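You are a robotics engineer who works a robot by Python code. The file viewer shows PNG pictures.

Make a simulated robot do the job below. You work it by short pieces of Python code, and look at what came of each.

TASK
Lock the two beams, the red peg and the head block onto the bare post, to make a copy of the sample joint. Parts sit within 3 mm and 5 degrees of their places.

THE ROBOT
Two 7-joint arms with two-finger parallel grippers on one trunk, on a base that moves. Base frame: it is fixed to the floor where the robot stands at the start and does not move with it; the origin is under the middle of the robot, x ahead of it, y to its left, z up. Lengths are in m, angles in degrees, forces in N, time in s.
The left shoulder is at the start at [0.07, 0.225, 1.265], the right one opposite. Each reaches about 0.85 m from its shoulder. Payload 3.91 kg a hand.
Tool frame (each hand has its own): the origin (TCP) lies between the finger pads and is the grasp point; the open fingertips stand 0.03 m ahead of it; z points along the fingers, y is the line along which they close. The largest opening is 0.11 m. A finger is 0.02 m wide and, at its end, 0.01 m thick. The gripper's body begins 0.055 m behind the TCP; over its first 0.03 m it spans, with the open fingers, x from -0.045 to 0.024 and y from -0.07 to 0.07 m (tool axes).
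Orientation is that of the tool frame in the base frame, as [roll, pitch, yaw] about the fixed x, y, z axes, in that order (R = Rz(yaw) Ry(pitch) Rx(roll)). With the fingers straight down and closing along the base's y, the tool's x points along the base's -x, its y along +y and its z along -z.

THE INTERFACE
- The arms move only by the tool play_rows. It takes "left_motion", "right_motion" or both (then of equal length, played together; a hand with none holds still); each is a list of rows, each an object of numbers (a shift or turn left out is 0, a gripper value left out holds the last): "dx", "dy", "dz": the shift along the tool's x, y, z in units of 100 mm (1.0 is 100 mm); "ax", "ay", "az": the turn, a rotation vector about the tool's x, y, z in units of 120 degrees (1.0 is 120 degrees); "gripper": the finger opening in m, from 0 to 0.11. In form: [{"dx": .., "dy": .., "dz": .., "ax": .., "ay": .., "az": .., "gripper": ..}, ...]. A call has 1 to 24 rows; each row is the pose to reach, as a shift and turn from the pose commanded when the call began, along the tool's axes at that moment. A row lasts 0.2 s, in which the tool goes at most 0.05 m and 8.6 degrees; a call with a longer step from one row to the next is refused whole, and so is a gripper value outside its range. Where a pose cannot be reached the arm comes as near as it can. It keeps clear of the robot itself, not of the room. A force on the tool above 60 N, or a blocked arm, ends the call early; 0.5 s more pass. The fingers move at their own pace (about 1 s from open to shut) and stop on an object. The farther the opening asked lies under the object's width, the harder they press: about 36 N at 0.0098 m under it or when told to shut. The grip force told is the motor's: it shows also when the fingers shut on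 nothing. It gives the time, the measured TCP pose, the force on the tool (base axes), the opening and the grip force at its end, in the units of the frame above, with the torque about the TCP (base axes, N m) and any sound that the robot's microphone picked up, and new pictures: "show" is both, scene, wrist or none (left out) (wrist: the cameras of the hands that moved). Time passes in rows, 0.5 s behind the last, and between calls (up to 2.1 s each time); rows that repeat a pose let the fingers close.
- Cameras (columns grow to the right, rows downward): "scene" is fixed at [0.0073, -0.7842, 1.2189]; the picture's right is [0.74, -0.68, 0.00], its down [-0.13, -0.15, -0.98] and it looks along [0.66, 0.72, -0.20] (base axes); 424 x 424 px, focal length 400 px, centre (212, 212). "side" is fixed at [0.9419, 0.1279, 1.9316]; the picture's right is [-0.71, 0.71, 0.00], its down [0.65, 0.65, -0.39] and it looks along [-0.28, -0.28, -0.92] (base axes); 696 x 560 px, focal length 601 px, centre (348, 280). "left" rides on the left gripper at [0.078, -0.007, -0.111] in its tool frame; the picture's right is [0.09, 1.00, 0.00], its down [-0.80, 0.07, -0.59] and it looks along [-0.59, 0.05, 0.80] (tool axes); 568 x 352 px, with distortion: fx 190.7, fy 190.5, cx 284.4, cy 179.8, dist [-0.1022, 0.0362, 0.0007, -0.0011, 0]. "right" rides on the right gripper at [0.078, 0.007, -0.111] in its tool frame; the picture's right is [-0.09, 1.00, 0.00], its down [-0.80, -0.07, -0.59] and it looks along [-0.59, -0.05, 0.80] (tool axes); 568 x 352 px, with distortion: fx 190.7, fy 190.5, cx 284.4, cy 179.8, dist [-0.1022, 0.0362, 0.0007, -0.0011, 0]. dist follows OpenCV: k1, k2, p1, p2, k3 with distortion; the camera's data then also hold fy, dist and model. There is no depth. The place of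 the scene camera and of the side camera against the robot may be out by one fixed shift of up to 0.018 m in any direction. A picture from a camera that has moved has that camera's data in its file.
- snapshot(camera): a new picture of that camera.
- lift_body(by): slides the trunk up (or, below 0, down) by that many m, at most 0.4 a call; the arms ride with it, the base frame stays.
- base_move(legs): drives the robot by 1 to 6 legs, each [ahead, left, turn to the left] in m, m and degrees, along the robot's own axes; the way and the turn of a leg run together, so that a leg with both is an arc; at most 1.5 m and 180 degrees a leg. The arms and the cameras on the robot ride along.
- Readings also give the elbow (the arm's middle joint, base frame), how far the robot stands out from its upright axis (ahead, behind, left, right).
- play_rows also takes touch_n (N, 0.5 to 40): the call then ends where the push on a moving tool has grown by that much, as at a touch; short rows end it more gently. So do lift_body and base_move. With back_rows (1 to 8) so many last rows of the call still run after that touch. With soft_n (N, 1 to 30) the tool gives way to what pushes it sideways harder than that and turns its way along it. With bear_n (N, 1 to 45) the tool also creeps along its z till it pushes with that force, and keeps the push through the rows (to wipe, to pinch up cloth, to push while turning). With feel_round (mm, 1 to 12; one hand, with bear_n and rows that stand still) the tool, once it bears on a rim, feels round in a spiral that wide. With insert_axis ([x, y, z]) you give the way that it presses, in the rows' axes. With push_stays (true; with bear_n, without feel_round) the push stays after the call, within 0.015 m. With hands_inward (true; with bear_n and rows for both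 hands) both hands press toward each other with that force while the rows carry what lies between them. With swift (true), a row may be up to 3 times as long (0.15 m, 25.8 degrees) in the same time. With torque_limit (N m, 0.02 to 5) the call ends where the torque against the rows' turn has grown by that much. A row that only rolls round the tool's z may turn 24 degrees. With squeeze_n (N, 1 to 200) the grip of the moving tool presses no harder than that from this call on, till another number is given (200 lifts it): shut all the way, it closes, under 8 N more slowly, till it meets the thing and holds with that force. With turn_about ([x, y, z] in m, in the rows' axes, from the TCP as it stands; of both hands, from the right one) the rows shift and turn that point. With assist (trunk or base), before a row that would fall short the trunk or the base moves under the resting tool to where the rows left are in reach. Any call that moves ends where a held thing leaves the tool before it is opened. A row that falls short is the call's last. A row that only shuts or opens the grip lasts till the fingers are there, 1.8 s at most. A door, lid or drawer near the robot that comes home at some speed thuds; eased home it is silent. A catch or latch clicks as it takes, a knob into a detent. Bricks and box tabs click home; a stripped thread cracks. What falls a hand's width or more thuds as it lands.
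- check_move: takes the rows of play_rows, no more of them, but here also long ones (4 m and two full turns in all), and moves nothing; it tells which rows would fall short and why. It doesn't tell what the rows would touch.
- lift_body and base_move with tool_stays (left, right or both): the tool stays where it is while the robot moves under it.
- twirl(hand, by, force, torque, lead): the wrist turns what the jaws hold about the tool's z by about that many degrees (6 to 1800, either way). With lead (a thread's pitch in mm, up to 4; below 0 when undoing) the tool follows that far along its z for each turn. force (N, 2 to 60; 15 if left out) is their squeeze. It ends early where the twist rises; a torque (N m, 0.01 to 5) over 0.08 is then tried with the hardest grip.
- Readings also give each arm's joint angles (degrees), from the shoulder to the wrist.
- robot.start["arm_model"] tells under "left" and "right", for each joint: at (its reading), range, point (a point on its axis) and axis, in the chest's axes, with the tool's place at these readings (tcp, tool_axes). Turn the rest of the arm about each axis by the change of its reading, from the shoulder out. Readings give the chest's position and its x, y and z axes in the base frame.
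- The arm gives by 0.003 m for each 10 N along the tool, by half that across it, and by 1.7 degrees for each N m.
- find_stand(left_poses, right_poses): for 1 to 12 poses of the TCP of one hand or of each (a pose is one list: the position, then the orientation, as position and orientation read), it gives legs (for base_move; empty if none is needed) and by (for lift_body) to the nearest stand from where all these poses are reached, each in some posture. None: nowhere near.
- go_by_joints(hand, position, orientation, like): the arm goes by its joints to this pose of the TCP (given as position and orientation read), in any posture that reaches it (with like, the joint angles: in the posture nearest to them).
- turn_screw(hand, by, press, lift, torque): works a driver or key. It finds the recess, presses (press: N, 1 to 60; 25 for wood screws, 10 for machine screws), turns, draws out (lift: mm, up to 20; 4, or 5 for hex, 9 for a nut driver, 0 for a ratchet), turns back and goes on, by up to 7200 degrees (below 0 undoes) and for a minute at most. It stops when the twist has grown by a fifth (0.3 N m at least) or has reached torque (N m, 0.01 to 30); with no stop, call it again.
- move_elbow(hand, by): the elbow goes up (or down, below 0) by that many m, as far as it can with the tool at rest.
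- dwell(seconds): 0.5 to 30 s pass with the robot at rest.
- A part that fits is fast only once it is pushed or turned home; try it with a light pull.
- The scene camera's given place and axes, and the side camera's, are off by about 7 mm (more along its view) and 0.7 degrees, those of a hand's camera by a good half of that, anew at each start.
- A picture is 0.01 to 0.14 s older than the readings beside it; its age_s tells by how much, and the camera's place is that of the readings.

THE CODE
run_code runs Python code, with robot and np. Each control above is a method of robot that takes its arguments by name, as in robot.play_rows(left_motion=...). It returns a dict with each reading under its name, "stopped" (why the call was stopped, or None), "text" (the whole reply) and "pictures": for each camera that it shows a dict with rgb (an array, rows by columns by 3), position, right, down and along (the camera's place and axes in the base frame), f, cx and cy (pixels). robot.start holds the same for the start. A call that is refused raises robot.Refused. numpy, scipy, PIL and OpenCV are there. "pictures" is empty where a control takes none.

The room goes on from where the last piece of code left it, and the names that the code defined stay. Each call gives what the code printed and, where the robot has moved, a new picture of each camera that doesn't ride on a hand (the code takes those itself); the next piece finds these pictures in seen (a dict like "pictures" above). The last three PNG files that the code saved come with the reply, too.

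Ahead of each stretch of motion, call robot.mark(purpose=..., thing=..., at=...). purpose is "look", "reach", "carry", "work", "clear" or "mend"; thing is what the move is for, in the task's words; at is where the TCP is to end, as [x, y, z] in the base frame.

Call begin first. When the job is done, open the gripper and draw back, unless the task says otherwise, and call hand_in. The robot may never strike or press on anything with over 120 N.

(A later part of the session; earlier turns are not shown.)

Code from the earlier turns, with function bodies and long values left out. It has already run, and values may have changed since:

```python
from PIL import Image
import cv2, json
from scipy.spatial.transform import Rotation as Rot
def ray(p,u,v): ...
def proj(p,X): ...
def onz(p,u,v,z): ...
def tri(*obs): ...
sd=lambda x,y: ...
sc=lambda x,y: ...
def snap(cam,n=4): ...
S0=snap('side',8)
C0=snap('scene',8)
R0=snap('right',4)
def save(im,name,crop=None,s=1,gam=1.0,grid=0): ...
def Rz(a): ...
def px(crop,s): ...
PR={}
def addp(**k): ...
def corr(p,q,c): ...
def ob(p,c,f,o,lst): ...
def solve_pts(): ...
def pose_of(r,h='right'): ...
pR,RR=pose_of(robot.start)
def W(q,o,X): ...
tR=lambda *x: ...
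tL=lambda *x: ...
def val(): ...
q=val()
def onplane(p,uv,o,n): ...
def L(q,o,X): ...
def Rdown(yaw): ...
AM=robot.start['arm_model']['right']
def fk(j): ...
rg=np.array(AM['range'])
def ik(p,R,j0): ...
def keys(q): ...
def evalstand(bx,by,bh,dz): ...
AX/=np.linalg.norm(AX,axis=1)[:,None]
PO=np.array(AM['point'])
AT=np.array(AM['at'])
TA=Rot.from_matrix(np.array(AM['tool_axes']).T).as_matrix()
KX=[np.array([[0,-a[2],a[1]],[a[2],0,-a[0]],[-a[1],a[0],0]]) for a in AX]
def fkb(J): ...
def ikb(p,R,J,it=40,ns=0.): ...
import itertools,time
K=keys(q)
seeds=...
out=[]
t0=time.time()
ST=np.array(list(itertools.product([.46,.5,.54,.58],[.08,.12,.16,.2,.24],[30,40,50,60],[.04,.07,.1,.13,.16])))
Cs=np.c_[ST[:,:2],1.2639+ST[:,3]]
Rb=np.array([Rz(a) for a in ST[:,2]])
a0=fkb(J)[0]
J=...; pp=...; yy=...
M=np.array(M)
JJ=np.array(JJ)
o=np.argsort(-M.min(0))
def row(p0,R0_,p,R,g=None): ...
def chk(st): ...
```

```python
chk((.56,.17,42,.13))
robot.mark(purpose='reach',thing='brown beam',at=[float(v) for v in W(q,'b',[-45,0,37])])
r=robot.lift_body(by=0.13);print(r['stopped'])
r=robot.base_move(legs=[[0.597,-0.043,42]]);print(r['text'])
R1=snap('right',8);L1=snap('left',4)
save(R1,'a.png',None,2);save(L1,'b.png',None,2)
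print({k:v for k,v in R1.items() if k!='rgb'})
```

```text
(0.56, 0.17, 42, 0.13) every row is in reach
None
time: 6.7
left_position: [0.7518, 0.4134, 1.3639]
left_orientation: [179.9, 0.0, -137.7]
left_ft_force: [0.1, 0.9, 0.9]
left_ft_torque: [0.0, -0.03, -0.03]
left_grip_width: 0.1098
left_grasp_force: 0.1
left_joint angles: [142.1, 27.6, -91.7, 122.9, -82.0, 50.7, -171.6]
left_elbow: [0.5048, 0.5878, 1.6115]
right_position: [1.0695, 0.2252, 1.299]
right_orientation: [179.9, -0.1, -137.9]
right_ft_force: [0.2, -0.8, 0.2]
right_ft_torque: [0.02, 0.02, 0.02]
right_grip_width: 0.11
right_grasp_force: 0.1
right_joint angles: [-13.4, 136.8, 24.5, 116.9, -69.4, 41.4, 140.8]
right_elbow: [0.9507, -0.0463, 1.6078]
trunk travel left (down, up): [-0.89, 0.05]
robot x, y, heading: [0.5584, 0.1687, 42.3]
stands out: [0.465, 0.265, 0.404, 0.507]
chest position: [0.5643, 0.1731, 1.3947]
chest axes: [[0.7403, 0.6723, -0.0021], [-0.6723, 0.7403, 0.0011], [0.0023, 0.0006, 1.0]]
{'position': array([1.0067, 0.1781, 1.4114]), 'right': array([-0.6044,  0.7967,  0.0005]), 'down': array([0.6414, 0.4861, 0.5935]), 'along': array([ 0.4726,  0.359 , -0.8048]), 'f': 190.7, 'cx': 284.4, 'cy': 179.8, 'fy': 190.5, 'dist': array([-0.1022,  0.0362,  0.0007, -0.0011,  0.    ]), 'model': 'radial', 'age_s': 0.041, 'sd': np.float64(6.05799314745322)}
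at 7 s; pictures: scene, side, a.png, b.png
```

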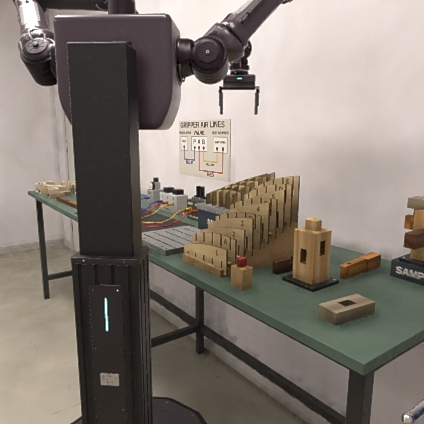

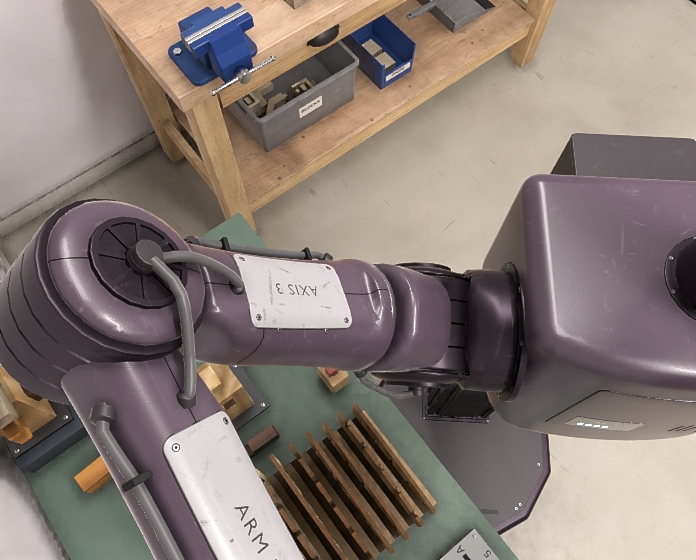

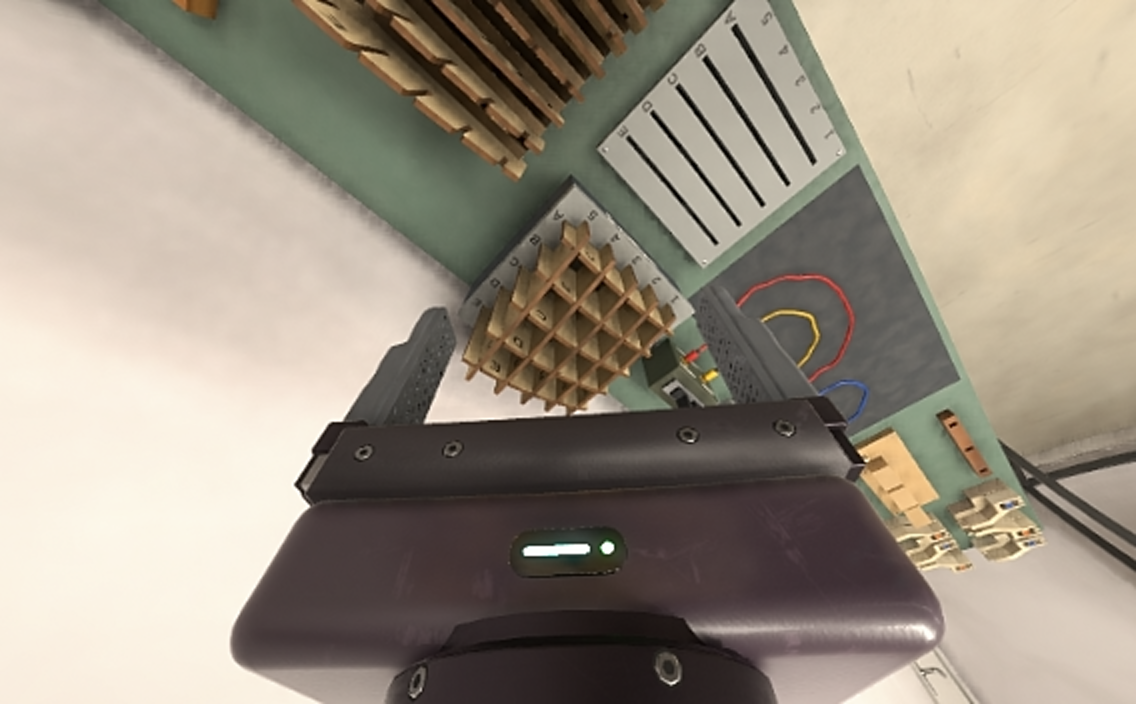

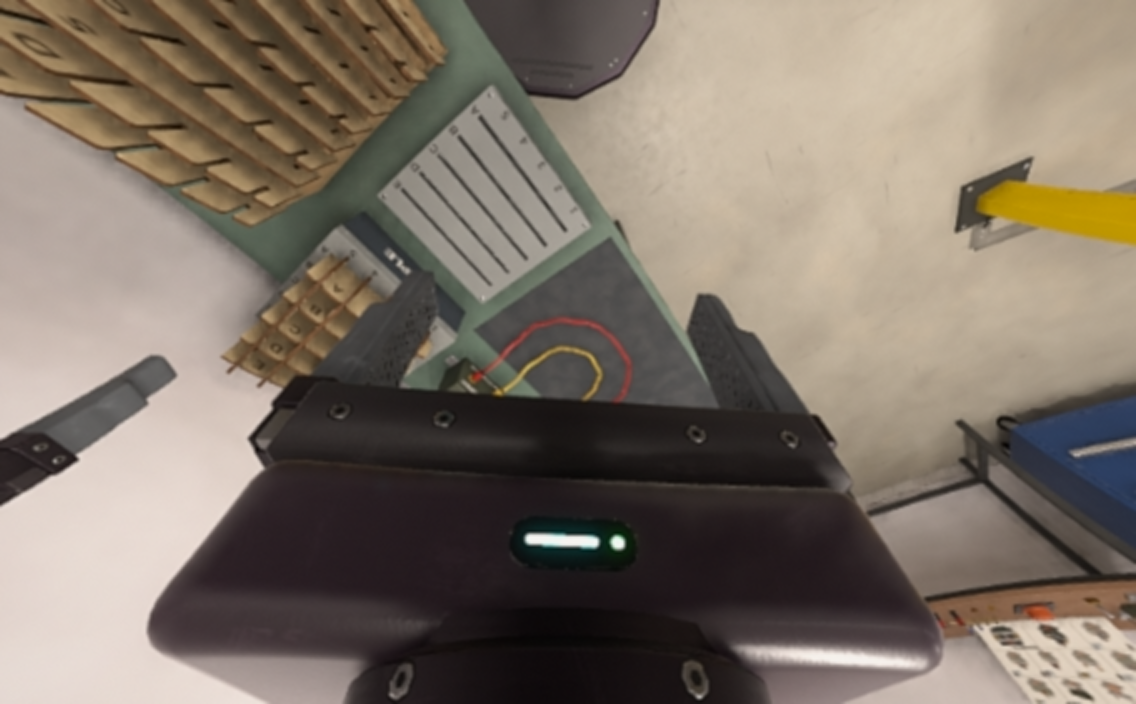

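```python
from scipy.interpolate import PchipInterpolator
LOG=[]
def camR(p): return Rot.from_matrix(np.c_[p['right'],p['down'],p['along']]).as_matrix()
def logit(r,p):
    LOG.append((pose_of(r),np.array(p['position']),camR(p)))
    global MP,MR
    MP=np.mean([R.T@(c-a) for (a,R),c,C in LOG],0);MR=Rot.from_matrix([R.T@C for (a,R),c,C in LOG]).mean().as_matrix()
logit(robot.start,R0);logit(r,R1)
def toolpose(p):
    R=camR(p)@MR.T;return p['position']-R@MP,R
def eul(R): return Rot.from_matrix(R).as_euler('xyz',degrees=True)
CMD=list(toolpose(R1));print(CMD[0],eul(CMD[1]))
def plan(wps,v=.04,w=7.5,n=None,ease=True):
    # wps: (pos, yaw or R); smooth path from the commanded pose
    ps=[CMD[0]]+[np.array(a[0]) for a in wps];Rs=[CMD[1]]+[Rdown(a[1]) if np.isscalar(a[1]) else a[1] for a in wps]
    E=np.degrees(np.unwrap(np.radians([eul(R) for R in Rs]),axis=0));X=np.c_[ps,E]
    d=np.r_[0,np.cumsum(np.maximum(np.maximum(np.linalg.norm(np.diff(ps,axis=0),axis=1)/v,np.linalg.norm(np.diff(E,axis=0),axis=1)/w),1e-3))]
    f=PchipInterpolator(d,X);u=np.linspace(0,d[-1],600);Y=f(u)
    s=np.r_[0,np.cumsum(np.maximum(np.linalg.norm(np.diff(Y[:,:3],axis=0),axis=1)/v,np.linalg.norm(np.diff(Y[:,3:],axis=0),axis=1)/w)+1e-9)]
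    if n is None: n=int(np.ceil(s[-1]+(1.3 if ease else 0)))
    st=np.ones(n)
    if ease and n>=3: st[0]=.55;st[-1]=.35;st[-2]=.8
    Y=f(np.interp(np.cumsum(st)/st.sum()*s[-1],s,u))
    return [(y[:3],Rot.from_euler('xyz',y[3:],degrees=True).as_matrix()) for y in Y]
def rows_of(path,g=None):
    gs=g if isinstance(g,(list,tuple)) else [g]*len(path)
    return [row(CMD[0],CMD[1],p,R,gg) for (p,R),gg in zip(path,gs)]
def play(path,g=None,**k):
    global r,HP
    r=robot.play_rows(right_motion=rows_of(path,g),show='wrist',**k)
    HP=r['pictures']['right'];logit(r,HP);a,R=toolpose(HP)
    print('rows',len(path),'stop',r['stopped'],'| err mm',((a-path[-1][0])*1000).round(1),'deg',np.degrees(Rot.from_matrix(R@path[-1][1].T).as_rotvec()).round(2))
    if r['stopped'] or any(x in k for x in('bear_n','soft_n')): CMD[:]=a,R
    else: CMD[:]=path[-1]
    print('\n'.join(l for l in r['text'].split('\n') if not l.startswith(('left_','stands','chest axes','robot x','trunk'))))
    return r
def hsnap(n=8):
    p=snap('right',n);p['g']=r['right_grip_width'];return p
path=plan([(W(q,'b',[-30,-70,400]),184),(W(q,'b',[-25,20,300]),171)])
print(len(path),robot.check_move(right_motion=rows_of(path))['text'])
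play(path,.056)
R2=hsnap();save(R2,'a.png',None,2.5)
```

```text
[1.0701 0.2257 1.2994] [ 179.9632   -0.1038 -137.8122]
12 every row is in reach
rows 12 stop None | err mm [-0.9  2.  -0.1] deg [ 0.11  0.29 -0.03]
time: 10.2
right_position: [1.0279, -0.1147, 1.0987]
right_orientation: [179.9, -0.3, 171.0]
right_ft_force: [0.0, 0.7, -0.1]
right_ft_torque: [0.02, 0.01, 0.0]
right_grip_width: 0.0558
right_grasp_force: 0.1
right_joint angles: [44.9, 134.9, -82.1, 126.1, -51.2, 9.8, 138.2]
right_elbow: [0.8162, -0.2069, 1.5387]
right joints allow a turn about the tool's z of: [40.0, -320.0]
chest position: [0.5641, 0.1718, 1.3953]
at 10 s; pictures: scene, side, a.png
```

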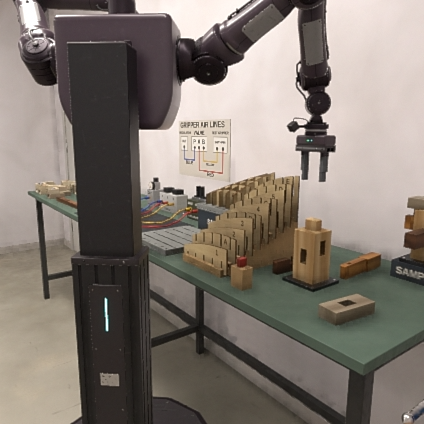

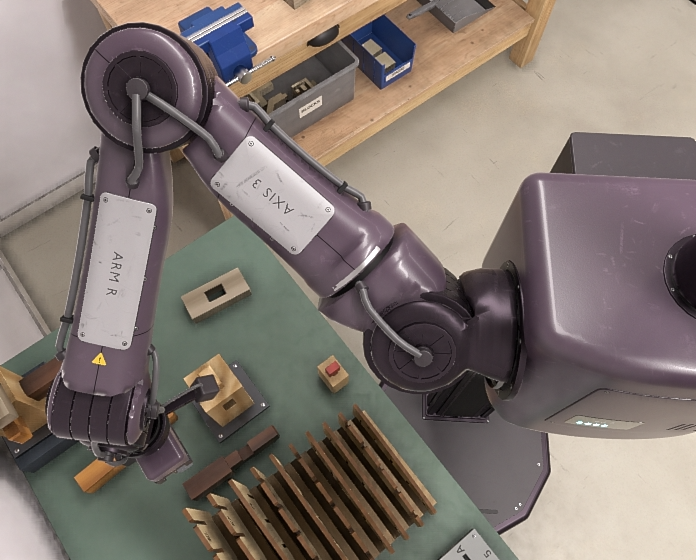

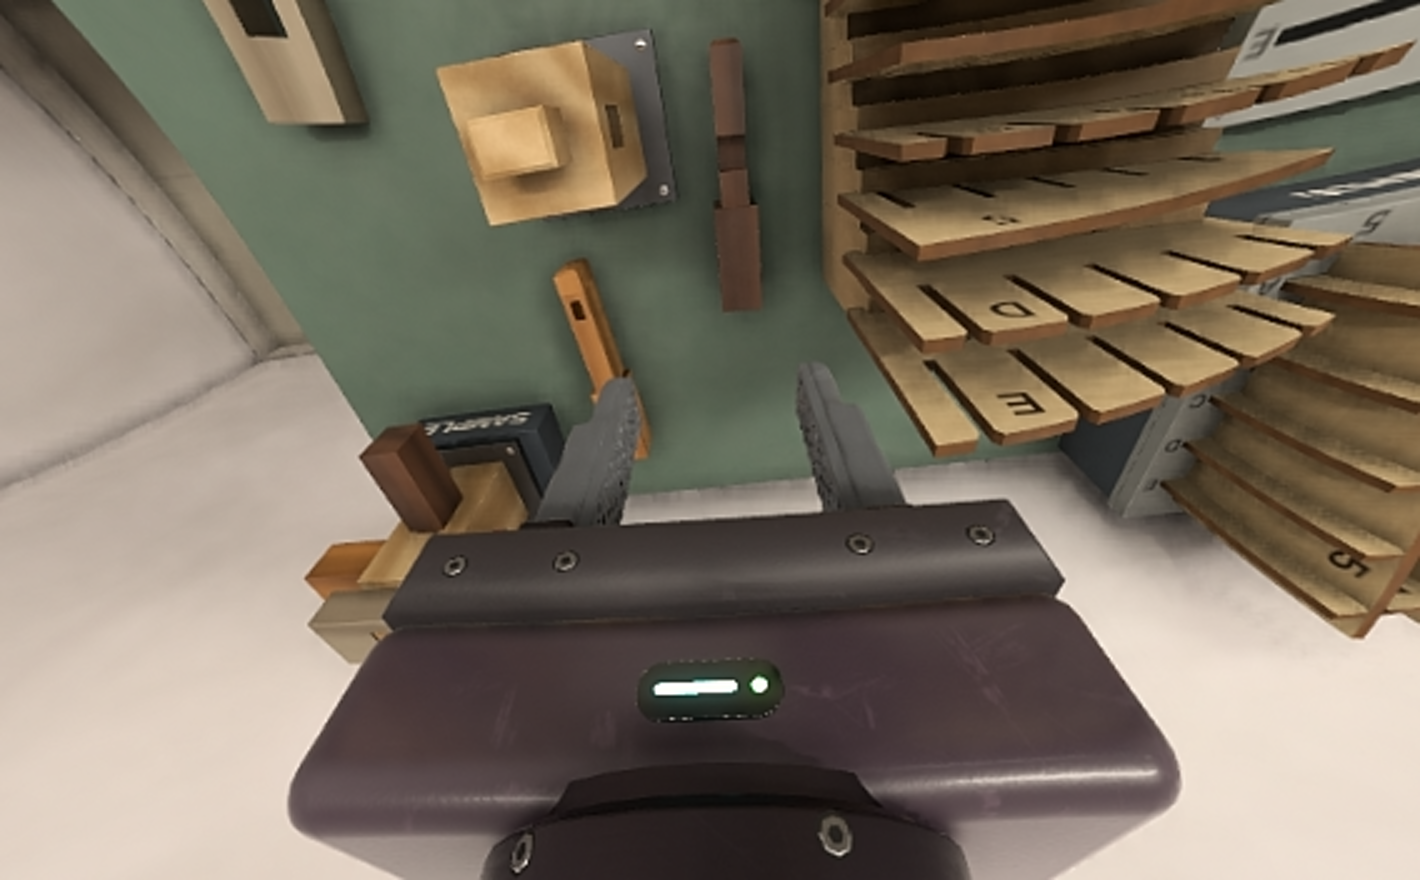

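```python
R2=hsnap(16);S2=snap('side',4);C2=snap('scene',4);r2=r
save(R2,'a.png',(200,135,380,240),8,0.7)
save(R2,'b.png',(165,5,315,135),8,0.9)
save(R2,'c.png',(110,150,240,275),8,0.8)
```

```text
at 10 s; pictures: a.png, b.png, c.png
```

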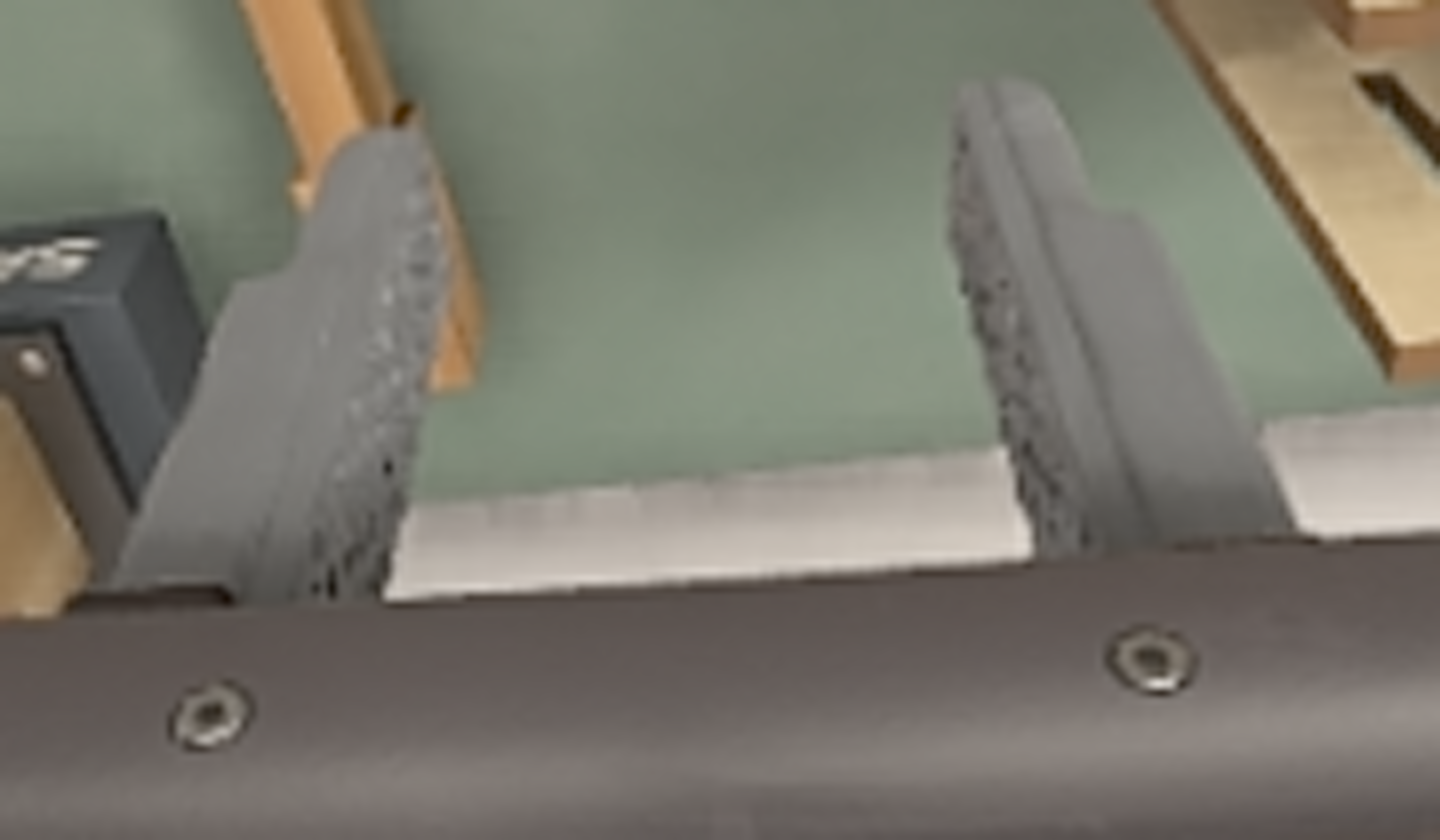

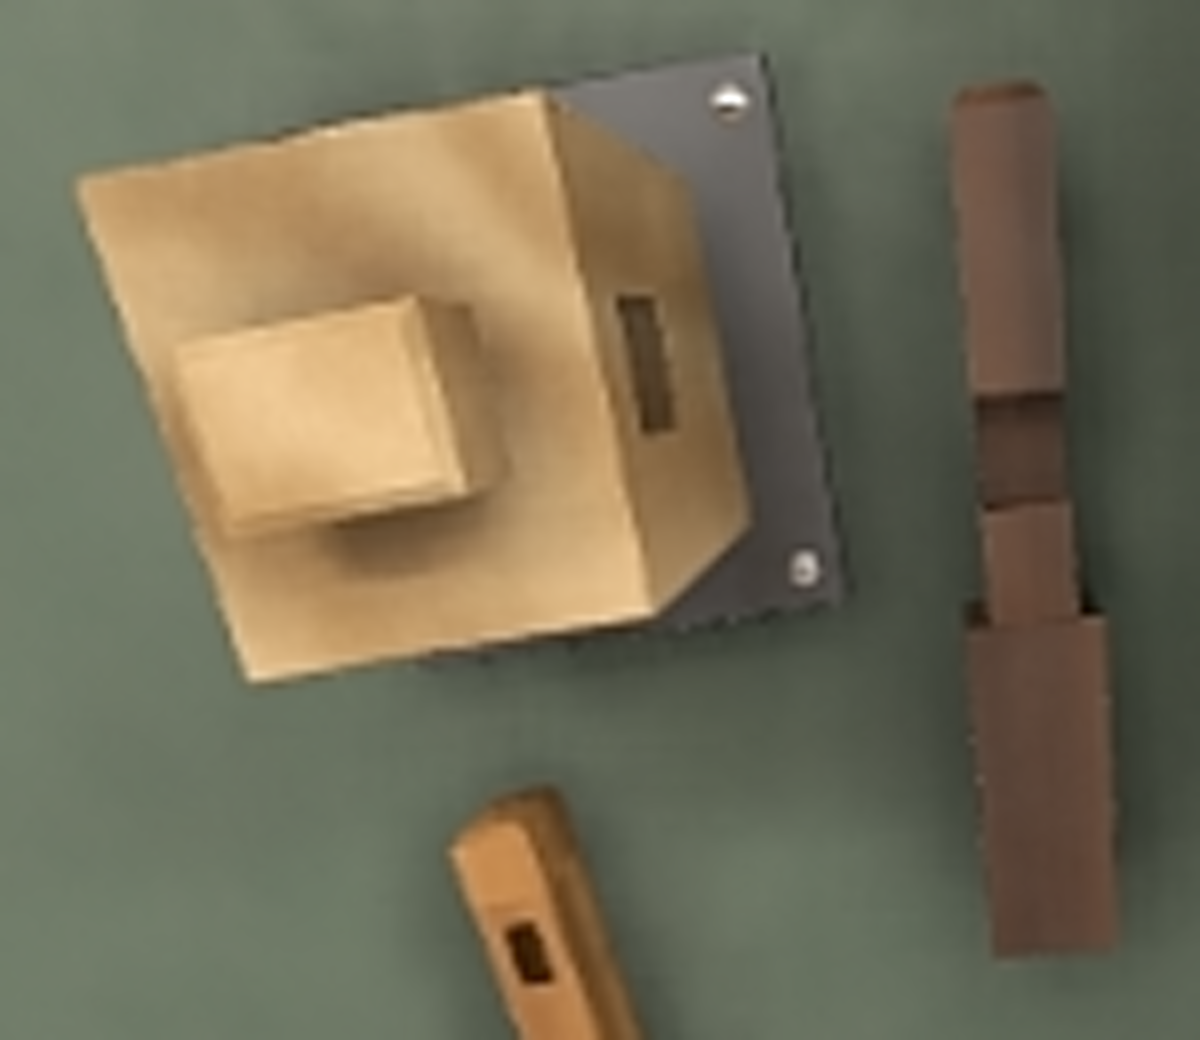

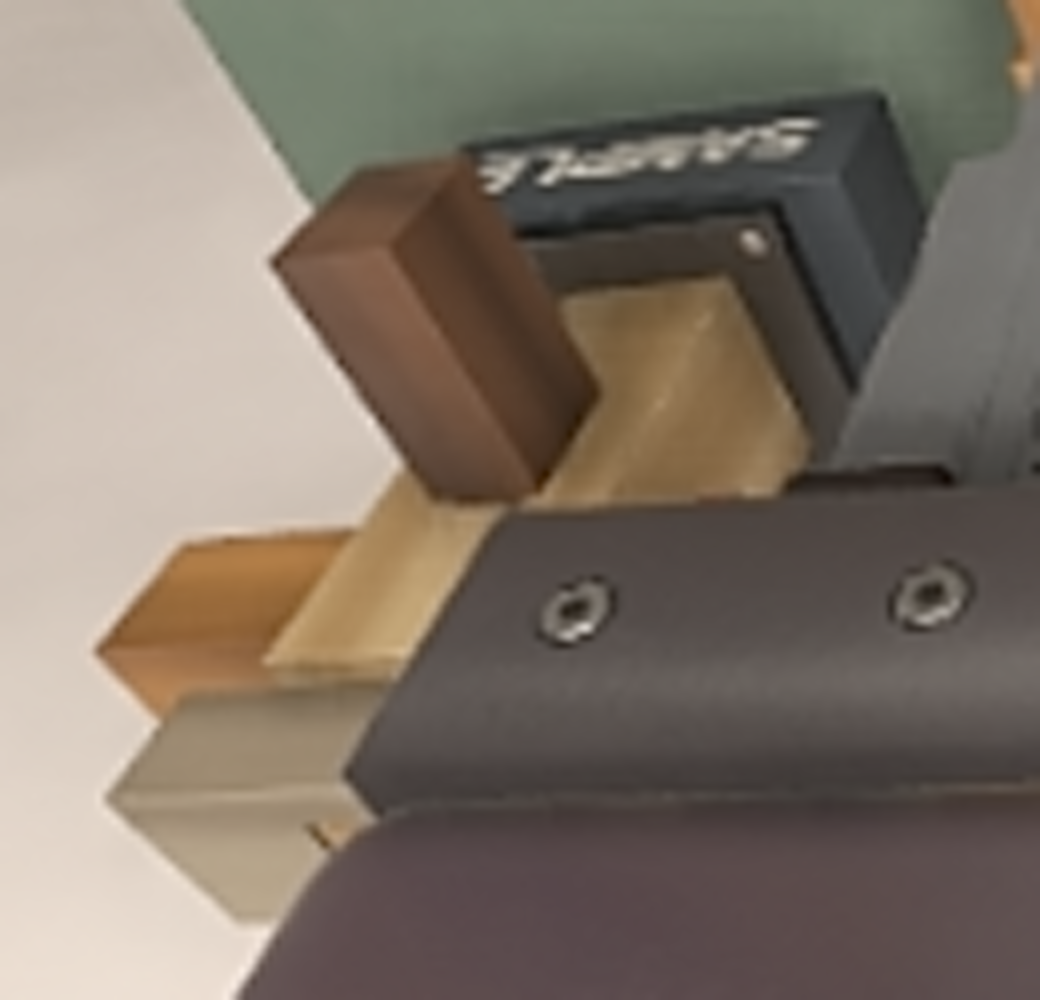

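```python
from scipy.ndimage import map_coordinates
def rect(a,b,c,d): return [(a,b),(b,c),(c,d),(d,a)]
def rz(x0,x1,y0,y1,z): return rect(f'{x0},{y0},{z}',f'{x1},{y0},{z}',f'{x1},{y1},{z}',f'{x0},{y1},{z}')
def vert(x0,x1,y0,y1,z0,z1): return [(f'{x},{y},{z0}',f'{x},{y},{z1}') for x in(x0,x1) for y in(y0,y1)]
def box(x0,x1,y0,y1,z0,z1): return rz(x0,x1,y0,y1,z0)+rz(x0,x1,y0,y1,z1)+vert(x0,x1,y0,y1,z0,z1)
addp(tc=(27,2),fx=(9.7,.4),ft=(9.8,.4),fT=(15,.7),fs=(6,3),fz=(30,.3),fg=(0,.3),ex=(22,2),ez=(-55,1),sx=(22,2),sz=(-63,5),sy1=(22,5),sy2=(40,5),wx=(30,4),wy=(12,5),wz=(-112,6),oH=(37,2),oW=(15.6,1),oL=(80,2),ob_=(9.5,1),mh2=(40,2))
for i in 'xyz': addp(**{'Ht'+i:(0,3),'Hr'+i:(0,.35)})
EG={};OC={}
EG['p']=box('-pw','pw','-pw','pw','pt','pH')+rz('-ph','ph','-ph','ph',0)+vert('-ph','ph','-ph','ph',0,'pt')+rz('-ph','ph','-ph','ph','pt')+box('-ta','ta','-tb','tb','pH','pH+tc')
for s in('-',''):
    EG['p']+=rect(f'{s}pw,-mw,m1',f'{s}pw,mw,m1',f'{s}pw,mw,m1+mh',f'{s}pw,-mw,m1+mh')+rect(f'-mw,{s}pw,m2',f'mw,{s}pw,m2',f'mw,{s}pw,m2+mh2',f'-mw,{s}pw,m2+mh2')
OC['p']=['-pw,pw,-pw,pw,pt,pH','-ph,ph,-ph,ph,0,pt','-ta,ta,-tb,tb,pH,pH+th']
EG['h']=box('-hL','hL','-hW','hW',0,'hH')+rz('-hl','hl','-hw','hw','hH');OC['h']=['-hL,-hl,-hW,hW,0,hH','hl,hL,-hW,hW,0,hH','-hL,hL,-hW,-hw,0,hH','-hL,hL,hw,hW,0,hH']
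EG['b']=box('-bL',0,'-bW','bW',0,'bH');EG['b']=[e for i,e in enumerate(EG['b']) if i not in(1,5)]
for s in('-',''): EG['b']+=[(f'0,{s}bw,bH',f'n1,{s}bw,bH'),(f'n2,{s}bw,bH',f'bl-3,{s}bw,bH'),(f'0,{s}bw,0',f'bl-3,{s}bw,0'),(f'0,{s}bw,bH',f'0,{s}bW,bH')]
EG['b']+=[('n1,-bw,bH','n1,bw,bH'),('n2,-bw,bH','n2,bw,bH')];OC['b']=['-bL,0,-bW,bW,0,bH','-1,n1,-bw,bw,0,bH','0,bl,-bw,bw,0,bH-14','n2,bl,-bw,bw,0,bH']
EG['o']=[e for i,e in enumerate(box('-oL',0,'-oW','oW',0,'oH')) if i not in(1,5)]+rz('o1','o2','-ow','ow','oH')
for s in('-',''): EG['o']+=[(f'0,{s}ob_,oH',f'ol-5,{s}ob_,oH'),(f'0,{s}ob_,0',f'ol-5,{s}ob_,0')]
OC['o']=['-oL,0,-oW,oW,0,oH','-1,ol,-ob_,ob_,0,oH']
EG['k']=box('-kL','kL','-kW','kW',0,'kH');OC['k']=['-kL,kL,-kW,kW,0,kH']
addp(gx=(766.4,5),gy=(-78.9,5),ga=(-6.9,3))
EG['g']=rz('-gL','gL','-gW','gW','gT')+vert('-gL','gL','-gW','gW','gB','gT');OC['g']=['-gL,gL,-gW,gW,gB,gT','-4,4,-gW,gW,12,gB']
EG['T']=[('ex,-50,ez','ex,50,ez')]
for s in('-',''):
    EG['T']+=[(f'-fx,{s}(G+fg),-35',f'-fx,{s}(G+fg),27'),(f'fx,{s}(G+ft),fs+2',f'fx,{s}(G+ft),27'),(f'fx,{s}(G+fT),-35',f'fx,{s}(G+fT),fs-1'),(f'fx,{s}(G+1),fz',f'fx,{s}(G+8),fz'),(f'-fx,{s}(G+ft),fs+2',f'-fx,{s}(G+ft),27'),(f'-fx,{s}(G+fT),-35',f'-fx,{s}(G+fT),fs-1'),(f'fx,{s}(G+fg),-35',f'fx,{s}(G+fg),27'),(f'-8,{s}(G+fg),fz',f'8,{s}(G+fg),fz'),(f'-8,{s}(G+ft),fz',f'8,{s}(G+ft),fz')]
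OC['T']=['-ex,ex,-55,55,-105,ez','-46,0,-15,15,-95,-58','-36,36,-36,36,-240,-105','-fx,fx,G+fg,G+ft,-55,fz','-fx,fx,-G-ft,-G-fg,-55,fz','-fx,fx,G+fg,G+fT,-55,fs','-fx,fx,-G-fT,-G-fg,-55,fs']
EC={}
def ev(lst,q):
    k=str(lst)
    if k not in EC: EC[k]=compile('['+','.join('('+(e if isinstance(e,str) else '('+'),('.join(e)+')')+')' for e in lst)+']','','eval')
    return np.array(eval(EC[k],{},q),float)
STATES=[];PICS=[]
def rv(q,k): return Rot.from_rotvec(np.radians([q[k+i] for i in 'xyz'])).as_matrix()
def v3(q,k): return np.array([q[k+i] for i in 'xyz'])
def add6(k,t,st,sr,R=None):
    for i,a,b,c in zip('xyz',t,np.broadcast_to(st,3),np.broadcast_to(sr,3)): addp(**{k+'t'+i:(a,b),k+'r'+i:(0,c)})
    BASE[k]=np.eye(3) if R is None else R
BASE={};LOC={}
def newstate(hp,rr):
    k='s%d'%len(STATES);add6(k,(0,0,0),.4,.06);STATES.append(dict(k=k,hp=hp,G=rr['right_grip_width']*500,loc=dict(LOC),r=rr));return STATES[-1]
def frame(q,st,o):
    if o=='T':
        a,R=toolpose(st['hp']);return rv(q,st['k']+'r')@R,a*1000+v3(q,st['k']+'t')
    if o in st['loc']:
        par,k=st['loc'][o];R,t=frame(q,st,par);return R@rv(q,k+'r')@BASE[k],t+R@v3(q,k+'t')
    return Rz(q[o+'a']),np.array([q[o+'x'],q[o+'y'],q['z0']])
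def cam(q,pc):
    if pc['c']!='H': return corr(pc['p'],q,pc['c'])
    R,t=frame(q,pc['st'],'T');p=dict(pc['p']);C=R@rv(q,'Hr')@MR
    p['position']=t/1000+R@(MP+v3(q,'Ht')/1000);p['right'],p['down'],p['along']=C.T;return p
def hit(c,X,b,e):
    d=X-c;lo=(b[0::2]+e-c)/(d+1e-12);hi=(b[1::2]-e-c)/(d+1e-12)
    t0=np.minimum(lo,hi).max(1);t1=np.maximum(lo,hi).min(1);return t0,t1
def visible(q,pc,o,X,cp):
    ok=np.ones(len(X),bool);q=dict(q,G=pc['st']['G'])
    for o2 in OC:
        R,t=frame(q,pc['st'],o2);c=(cp-t)@R;Y=(X-t)@R;bs=list(ev(OC[o2],q))
        if o2=='T' and pc['c']!='H': bs+=[np.array([30,106,-8,22,-142,-108.])]
        for b in bs:
            t0,t1=hit(c,Y,b,.15 if o2==o else (-1.5 if o2=='T' else .15))
            if o2==o=='T': ok&=~((t0<t1)&(t1>0))
            else: ok&=~((t0<t1)&(t0<1)&(t1>0))
    if pc['c']!='H':
        rr=pc['st']['r'];ps=(fk(rr['right_joint angles'])[2]@np.array(rr['chest axes'])+rr['chest position'])*1000
        d=X-cp;n=np.linalg.norm(d,axis=1);d/=n[:,None]
        for a,b,rad in((1,3,70),(3,4,65),(4,5,55)):
            for s in np.linspace(0,1,10):
                m=ps[a]+(ps[b]-ps[a])*s-cp;ok&=~((np.linalg.norm(np.cross(d,m),axis=1)<rad)&(d@m<n))
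    return ok
def measure(q,pc,rng=2.5):
    p=cam(q,pc);im=p['rgb'];Hh,Ww=im.shape[:2];cp=p['position']*1000;qq=dict(q,G=pc['st']['G']);S=[]
    for o in EG:
        R,t=frame(q,pc['st'],o);E=ev(EG[o],qq)@R.T+t;ii=[];ss=[]
        for i,(a,b) in enumerate(E):
            z=(np.array([a,b])-cp);cs=z@p['along']/np.linalg.norm(z,axis=1)
            if cs.max()<.45: continue
            l=np.linalg.norm(np.diff(proj(p,np.array([a,b])/1000),axis=0)) if cs.min()>.4 else 200
            if l<4.5: continue
            n=int(np.clip(l//5,1,14));m=min(2/l,.3);ii+=[i]*n;ss+=list(m+(np.arange(n)+.5)/n*(1-2*m))
        if not ii: continue
        ii=np.array(ii);ss=np.array(ss);D=E[ii,1]-E[ii,0];X=E[ii,0]+D*ss[:,None];uv=proj(p,X/1000);tg=proj(p,(X+D*.01)/1000)-uv;tg/=np.linalg.norm(tg,axis=1)[:,None]
        ok=visible(q,pc,o,X,cp)&(uv[:,0]>3)&(uv[:,0]<Ww-4)&(uv[:,1]>3)&(uv[:,1]<Hh-4)&((X-cp)@p['along']/np.linalg.norm(X-cp,axis=1)>.45)
        S+=[(o,i,s,u,g) for i,s,u,g,k in zip(ii,ss,uv,tg,ok) if k]
    pc['all']=S;U=np.array([s[3] for s in S]);T=np.array([s[4] for s in S]);ID=np.array([hash((s[0],int(s[1]))) for s in S]);out=[]
    ds=np.arange(-rng-.5,rng+.51,.125)
    for k,(o,i,s,u,g) in enumerate(S):
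        if o not in pc['use'] or any(m[0]<u[0]<m[2] and m[1]<u[1]<m[3] for m in pc.get('mask',[])): continue
        n=np.array([-g[1],g[0]])
        if ((ID!=ID[k])&(np.abs((U-u)@n)<2.2)&(np.abs((U-u)@g)<4)&(np.abs(T@g)>.9)).any(): continue
        Pp=u+ds[:,None,None]*n+np.linspace(-1.5,1.5,5)[None,:,None]*g
        pr=np.stack([map_coordinates(pc['sp'][c],[Pp[...,1],Pp[...,0]],order=3,prefilter=False,mode='nearest').mean(1) for c in range(3)],1)
        gr=np.linalg.norm(pr[8:]-pr[:-8],axis=1);j=(gr*np.exp(-.5*(ds[4:-4]/rng)**2)).argmax()
        while 0<j<len(gr)-1 and max(gr[j-1],gr[j+1])>gr[j]: j+=1 if gr[j+1]>gr[j-1] else -1
        if 0<j<len(gr)-1 and gr[j]>14:
            d=ds[4+j]+.125*.5*(gr[j-1]-gr[j+1])/(gr[j-1]-2*gr[j]+gr[j+1]-1e-9);out.append((o,i,s,u+d*n,n))
    pc['m']={o:tuple(np.array([m[j] for m in out if m[0]==o]) for j in(1,2,3,4)) for o in set(m[0] for m in out)}
from scipy.ndimage import spline_filter
def addpic(p,c,st,use,**k):
    PICS.append(dict(p=p,c=c,st=st,use=use,sp=[spline_filter(np.asarray(p['rgb'],float)[...,i]) for i in range(3)],m={},pts=[],**k));return PICS[-1]
def picres(q,pc):
    p=cam(q,pc);qq=dict(q,G=pc['st']['G']);r=[np.zeros(0)]
    for o,(ii,ss,uv,n) in pc['m'].items():
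        R,t=frame(q,pc['st'],o);E=ev(EG[o],qq)@R.T+t;X=E[ii,0]+(E[ii,1]-E[ii,0])*ss[:,None]
        r.append(((proj(p,X/1000)-uv)*n).sum(1)/(.6 if o=='T' else .35))
    for o,e,uv,sg in pc['pts']:
        R,t=frame(q,pc['st'],o);r.append((proj(p,(ev([e],qq)@R.T+t)/1000)[0]-uv)/sg)
    return np.concatenate(r)
def solve(only=None,pics=None):
    global SD
    pics=pics or PICS;q0=val();names=[n for n in PR if only is None or any(n.startswith(k) for k in only)]
    mu=np.array([PR[n][1] for n in names]);sg=np.array([PR[n][2] for n in names])
    def res(x):
        q=dict(q0,**dict(zip(names,x)));return np.concatenate([picres(q,pc) for pc in pics]+[(x-mu)/sg])
    dep={}
    def jac(x):
        q=dict(q0,**dict(zip(names,x)));B=[]
        for k,pc in enumerate(pics):
            r0=picres(q,pc);Jm=np.zeros((len(r0),len(x)))
            for j in dep.get(k,[j for j,n in enumerate(names) if not(n[0]=='s' and n[1].isdigit()) or n[:-2]==pc['st']['k']]):
                Jm[:,j]=(picres(dict(q,**{names[j]:x[j]+1e-3}),pc)-r0)/1e-3
            dep[k]=np.nonzero(np.abs(Jm).sum(0))[0];B.append(Jm)
        return np.vstack(B+[np.diag(1/sg)])
    x=np.array([q0[n] for n in names])
    for it in range(2):
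        r0=res(x);Jm=jac(x);dx=np.zeros(len(x))
        for k in range(12):
            e=r0+Jm@dx;w=1/np.sqrt(1+e**2) if k<5 else 1/(1+(e/1.5)**2);w[-len(x):]=1;A=Jm.T@(Jm*w[:,None]);dx=-np.linalg.solve(A,Jm.T@(w*r0))
        x=x+dx
    for n,v in zip(names,x): PR[n][0]=float(v)
    SD=dict(zip(names,np.sqrt(np.diag(np.linalg.inv(A)))))
def fit(rngs=(3,2,1.5),only=None,pics=None):
    global q
    for g in rngs:
        for pc in pics or PICS: measure(val(),pc,g)
        solve(only,pics)
    q=val();print([(pc['c']+pc['st']['k'],len(picres(q,pc)),round(float(np.median(np.abs(picres(q,pc)))*.35),2)) for pc in pics or PICS])
def show(*ks): print({n:(round(q[n],2),round(float(SD.get(n,0)),2)) for n in q if any(n.startswith(k) for k in ks)})
def overlay(pc,name,crop,s,gam=.8):
    measure(val(),pc,1.5);im=save(pc['p'],None,crop,s,gam).copy();f=lambda u:tuple(int(round(v)) for v in((u-crop[:2]+.5)*s-.5))
    for o,i,ss,u,g in pc['all']: cv2.line(im,f(u-g*1.2),f(u+g*1.2),(0,255,255),1,cv2.LINE_AA)
    for o,m in pc['m'].items():
        for u in m[2]: cv2.circle(im,f(u),1,(255,0,255),-1)
    if name: Image.fromarray(im).save(name)
    return im
st0=newstate(R0,robot.start);st2=newstate(R2,r2)
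pS0=addpic(S0,'S',st0,'phbokgT');pC0=addpic(C0,'C',st0,'phbokgT');pH0=addpic(R0,'H',st0,'T')
pH2=addpic(R2,'H',st2,'phboT');pC2=addpic(C2,'C',st2,'T')
f=px((200,135),8);g=px((110,150),8);h=px((0,0),2.5);k=px((165,5),8)
pH2['pts']=[('T','sx,-sy1,sz',f(211,714),.3),('T','sx,sy1,sz',f(1151,660),.3),('T','sx,-sy2,sz',g(576,611),.3),('T','sx,sy2,sz',h(981,536),.4),('T','wx,-wy,wz',h(520,853),1.),('T','wx,wy,wz',h(834,835),1.)]
tmp=[('p','-pw,-pw,pH',k(76,181),.5),('p','-pw,pw,pH',k(543,91),.5),('p','pw,pw,pH',k(649,614),.5),('p','pw,-pw,pH',k(248,686),.5),('b','-bL,bW,bH',k(995,957),.5),('p','-ph,ph,pt',k(757,55),.5)]
pH2['pts']+=tmp
solve(only=['H','sx','sy','sz','w'],pics=[pH2]);q=val();show('H');print(picres(q,pH2))
pH2['pts']=pH2['pts'][:6]
t0=time.time();fit();print(time.time()-t0);show('')
overlay(pH2,'a.png',(70,0,400,240),4);overlay(pC0,'b.png',(225,205,390,330),8);overlay(pS0,'c.png',(65,255,360,505),4)
```

```text
{'Htx': (2.47, 1.05), 'Hrx': (0.14, 0.1), 'Hty': (-1.12, 0.32), 'Hry': (0.31, 0.19), 'Htz': (-5.55, 1.08), 'Hrz': (0.12, 0.15)}
[-0.2332  0.6342 -0.2371  0.1602 -0.1628 -0.142  -0.279  -1.6391  0.3417 -0.0755  0.5357  4.9777 -0.8379  0.0425 -1.0999 -0.3092  1.0401  0.2361
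  0.6449 -0.5503  0.5255  1.4755  1.1735 -0.2007]
[('Ss0', 295, 0.09), ('Cs0', 218, 0.11), ('Hs0', 57, 0.07), ('Hs1', 226, 0.1), ('Cs1', 18, 0.14)]
2.088029146194458
{'z0': (797.58, 0.94), 'px': (933.28, 0.45), 'py': (-184.68, 0.44), 'pa': (-6.77, 0.13), 'ph': (55.19, 0.16), 'pt': (8.34, 0.31), 'pw': (34.98, 0.08), 'pH': (149.09, 0.41), 'ta': (12.03, 0.1), 'tb': (18.12, 0.19), 'th': (28.0, 4.0), 'mw': (10.49, 0.25), 'm1': (59.67, 1.03), 'mh': (40.78, 1.36), 'm2': (85.59, 0.82), 'hx': (815.22, 0.51), 'hy': (-357.76, 0.62), 'ha': (-14.21, 0.19), 'hL': (61.92, 0.2), 'hW': (27.13, 0.11), 'hH': (28.98, 0.26), 'hl': (18.16, 0.26), 'hw': (12.39, 0.19), 'bx': (1007.79, 0.84), 'by': (-93.44, 0.48), 'ba': (171.36, 0.11), 'bL': (77.59, 0.72), 'bW': (16.03, 0.14), 'bH': (38.86, 0.57), 'bl': (100.01, 8.0), 'bw': (10.23, 0.13), 'n1': (26.36, 0.7), 'n2': (48.93, 0.71), 'nd': (10.0, 3.0), 'ox': (1128.39, 0.91), 'oy': (-240.26, 0.57), 'oa': (177.31, 0.1), 'ol': (107.99, 8.0), 'o1': (69.53, 0.84), 'o2': (85.33, 0.85), 'ow': (4.39, 0.35), 'kx': (764.26, 0.54), 'ky': (-78.63, 0.47), 'ka': (-7.05, 0.57), 'kL': (17.78, 0.18), 'kW': (23.84, 0.21), 'kH': (56.71, 0.57), 'gL': (12.92, 0.41), 'gW': (7.19, 0.31), 'gT': (81.13, 8.05), 'gB': (62.0, 10.0), 'Stx': (-1.72, 3.98), 'Srx': (0.12, 0.07), 'Sty': (-4.12, 3.98), 'Sry': (0.16, 0.07), 'Stz': (-2.88, 3.95), 'Srz': (0.43, 0.06), 'Ctx': (1.17, 3.96), 'Crx': (-0.21, 0.07), 'Cty': (8.43, 4.02), 'Cry': (-0.01, 0.06), 'Ctz': (-0.84, 3.93), 'Crz': (-0.78, 0.06), 'Fx': (-1.24, 3.92), 'Fy': (9.71, 3.91), 'Fz': (-8.38, 3.94), 'tc': (27.78, 0.52), 'fx': (9.44, 0.17), 'ft': (10.22, 0.22), 'fT': (14.76, 0.22), 'fs': (5.98, 3.0), 'fz': (29.99, 0.29), 'fg': (0.59, 0.14), 'ex': (21.6, 0.74), 'ez': (-54.38, 0.74), 'sx': (21.58, 1.14), 'sz': (-62.79, 1.12), 'sy1':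 (25.73, 0.47), 'sy2': (46.97, 0.86), 'wx': (45.89, 1.37), 'wy': (10.49, 0.38), 'wz': (-110.08, 0.63), 'oH': (37.91, 0.36), 'oW': (16.0, 0.13), 'oL': (80.51, 0.67), 'ob_': (10.0, 0.1), 'mh2': (39.52, 0.97), 'Htx': (5.57, 0.29), 'Hrx': (-0.03, 0.06), 'Hty': (-1.37, 0.2), 'Hry': (0.06, 0.08), 'Htz': (-6.6, 0.56), 'Hrz': (-0.05, 0.07), 'gx': (762.97, 1.55), 'gy': (-78.48, 1.65), 'ga': (-6.02, 2.19), 's0tx': (0.05, 0.39), 's0rx': (0.0, 0.06), 's0ty': (0.03, 0.39), 's0ry': (0.0, 0.06), 's0tz': (0.08, 0.38), 's0rz': (0.02, 0.06), 's1tx': (-0.03, 0.39), 's1rx': (0.06, 0.05), 's1ty': (-0.06, 0.39), 's1ry': (-0.01, 0.06), 's1tz': (-0.07, 0.38), 's1rz': (0.0, 0.05)}
at 10 s; pictures: a.png, b.png, c.png
```

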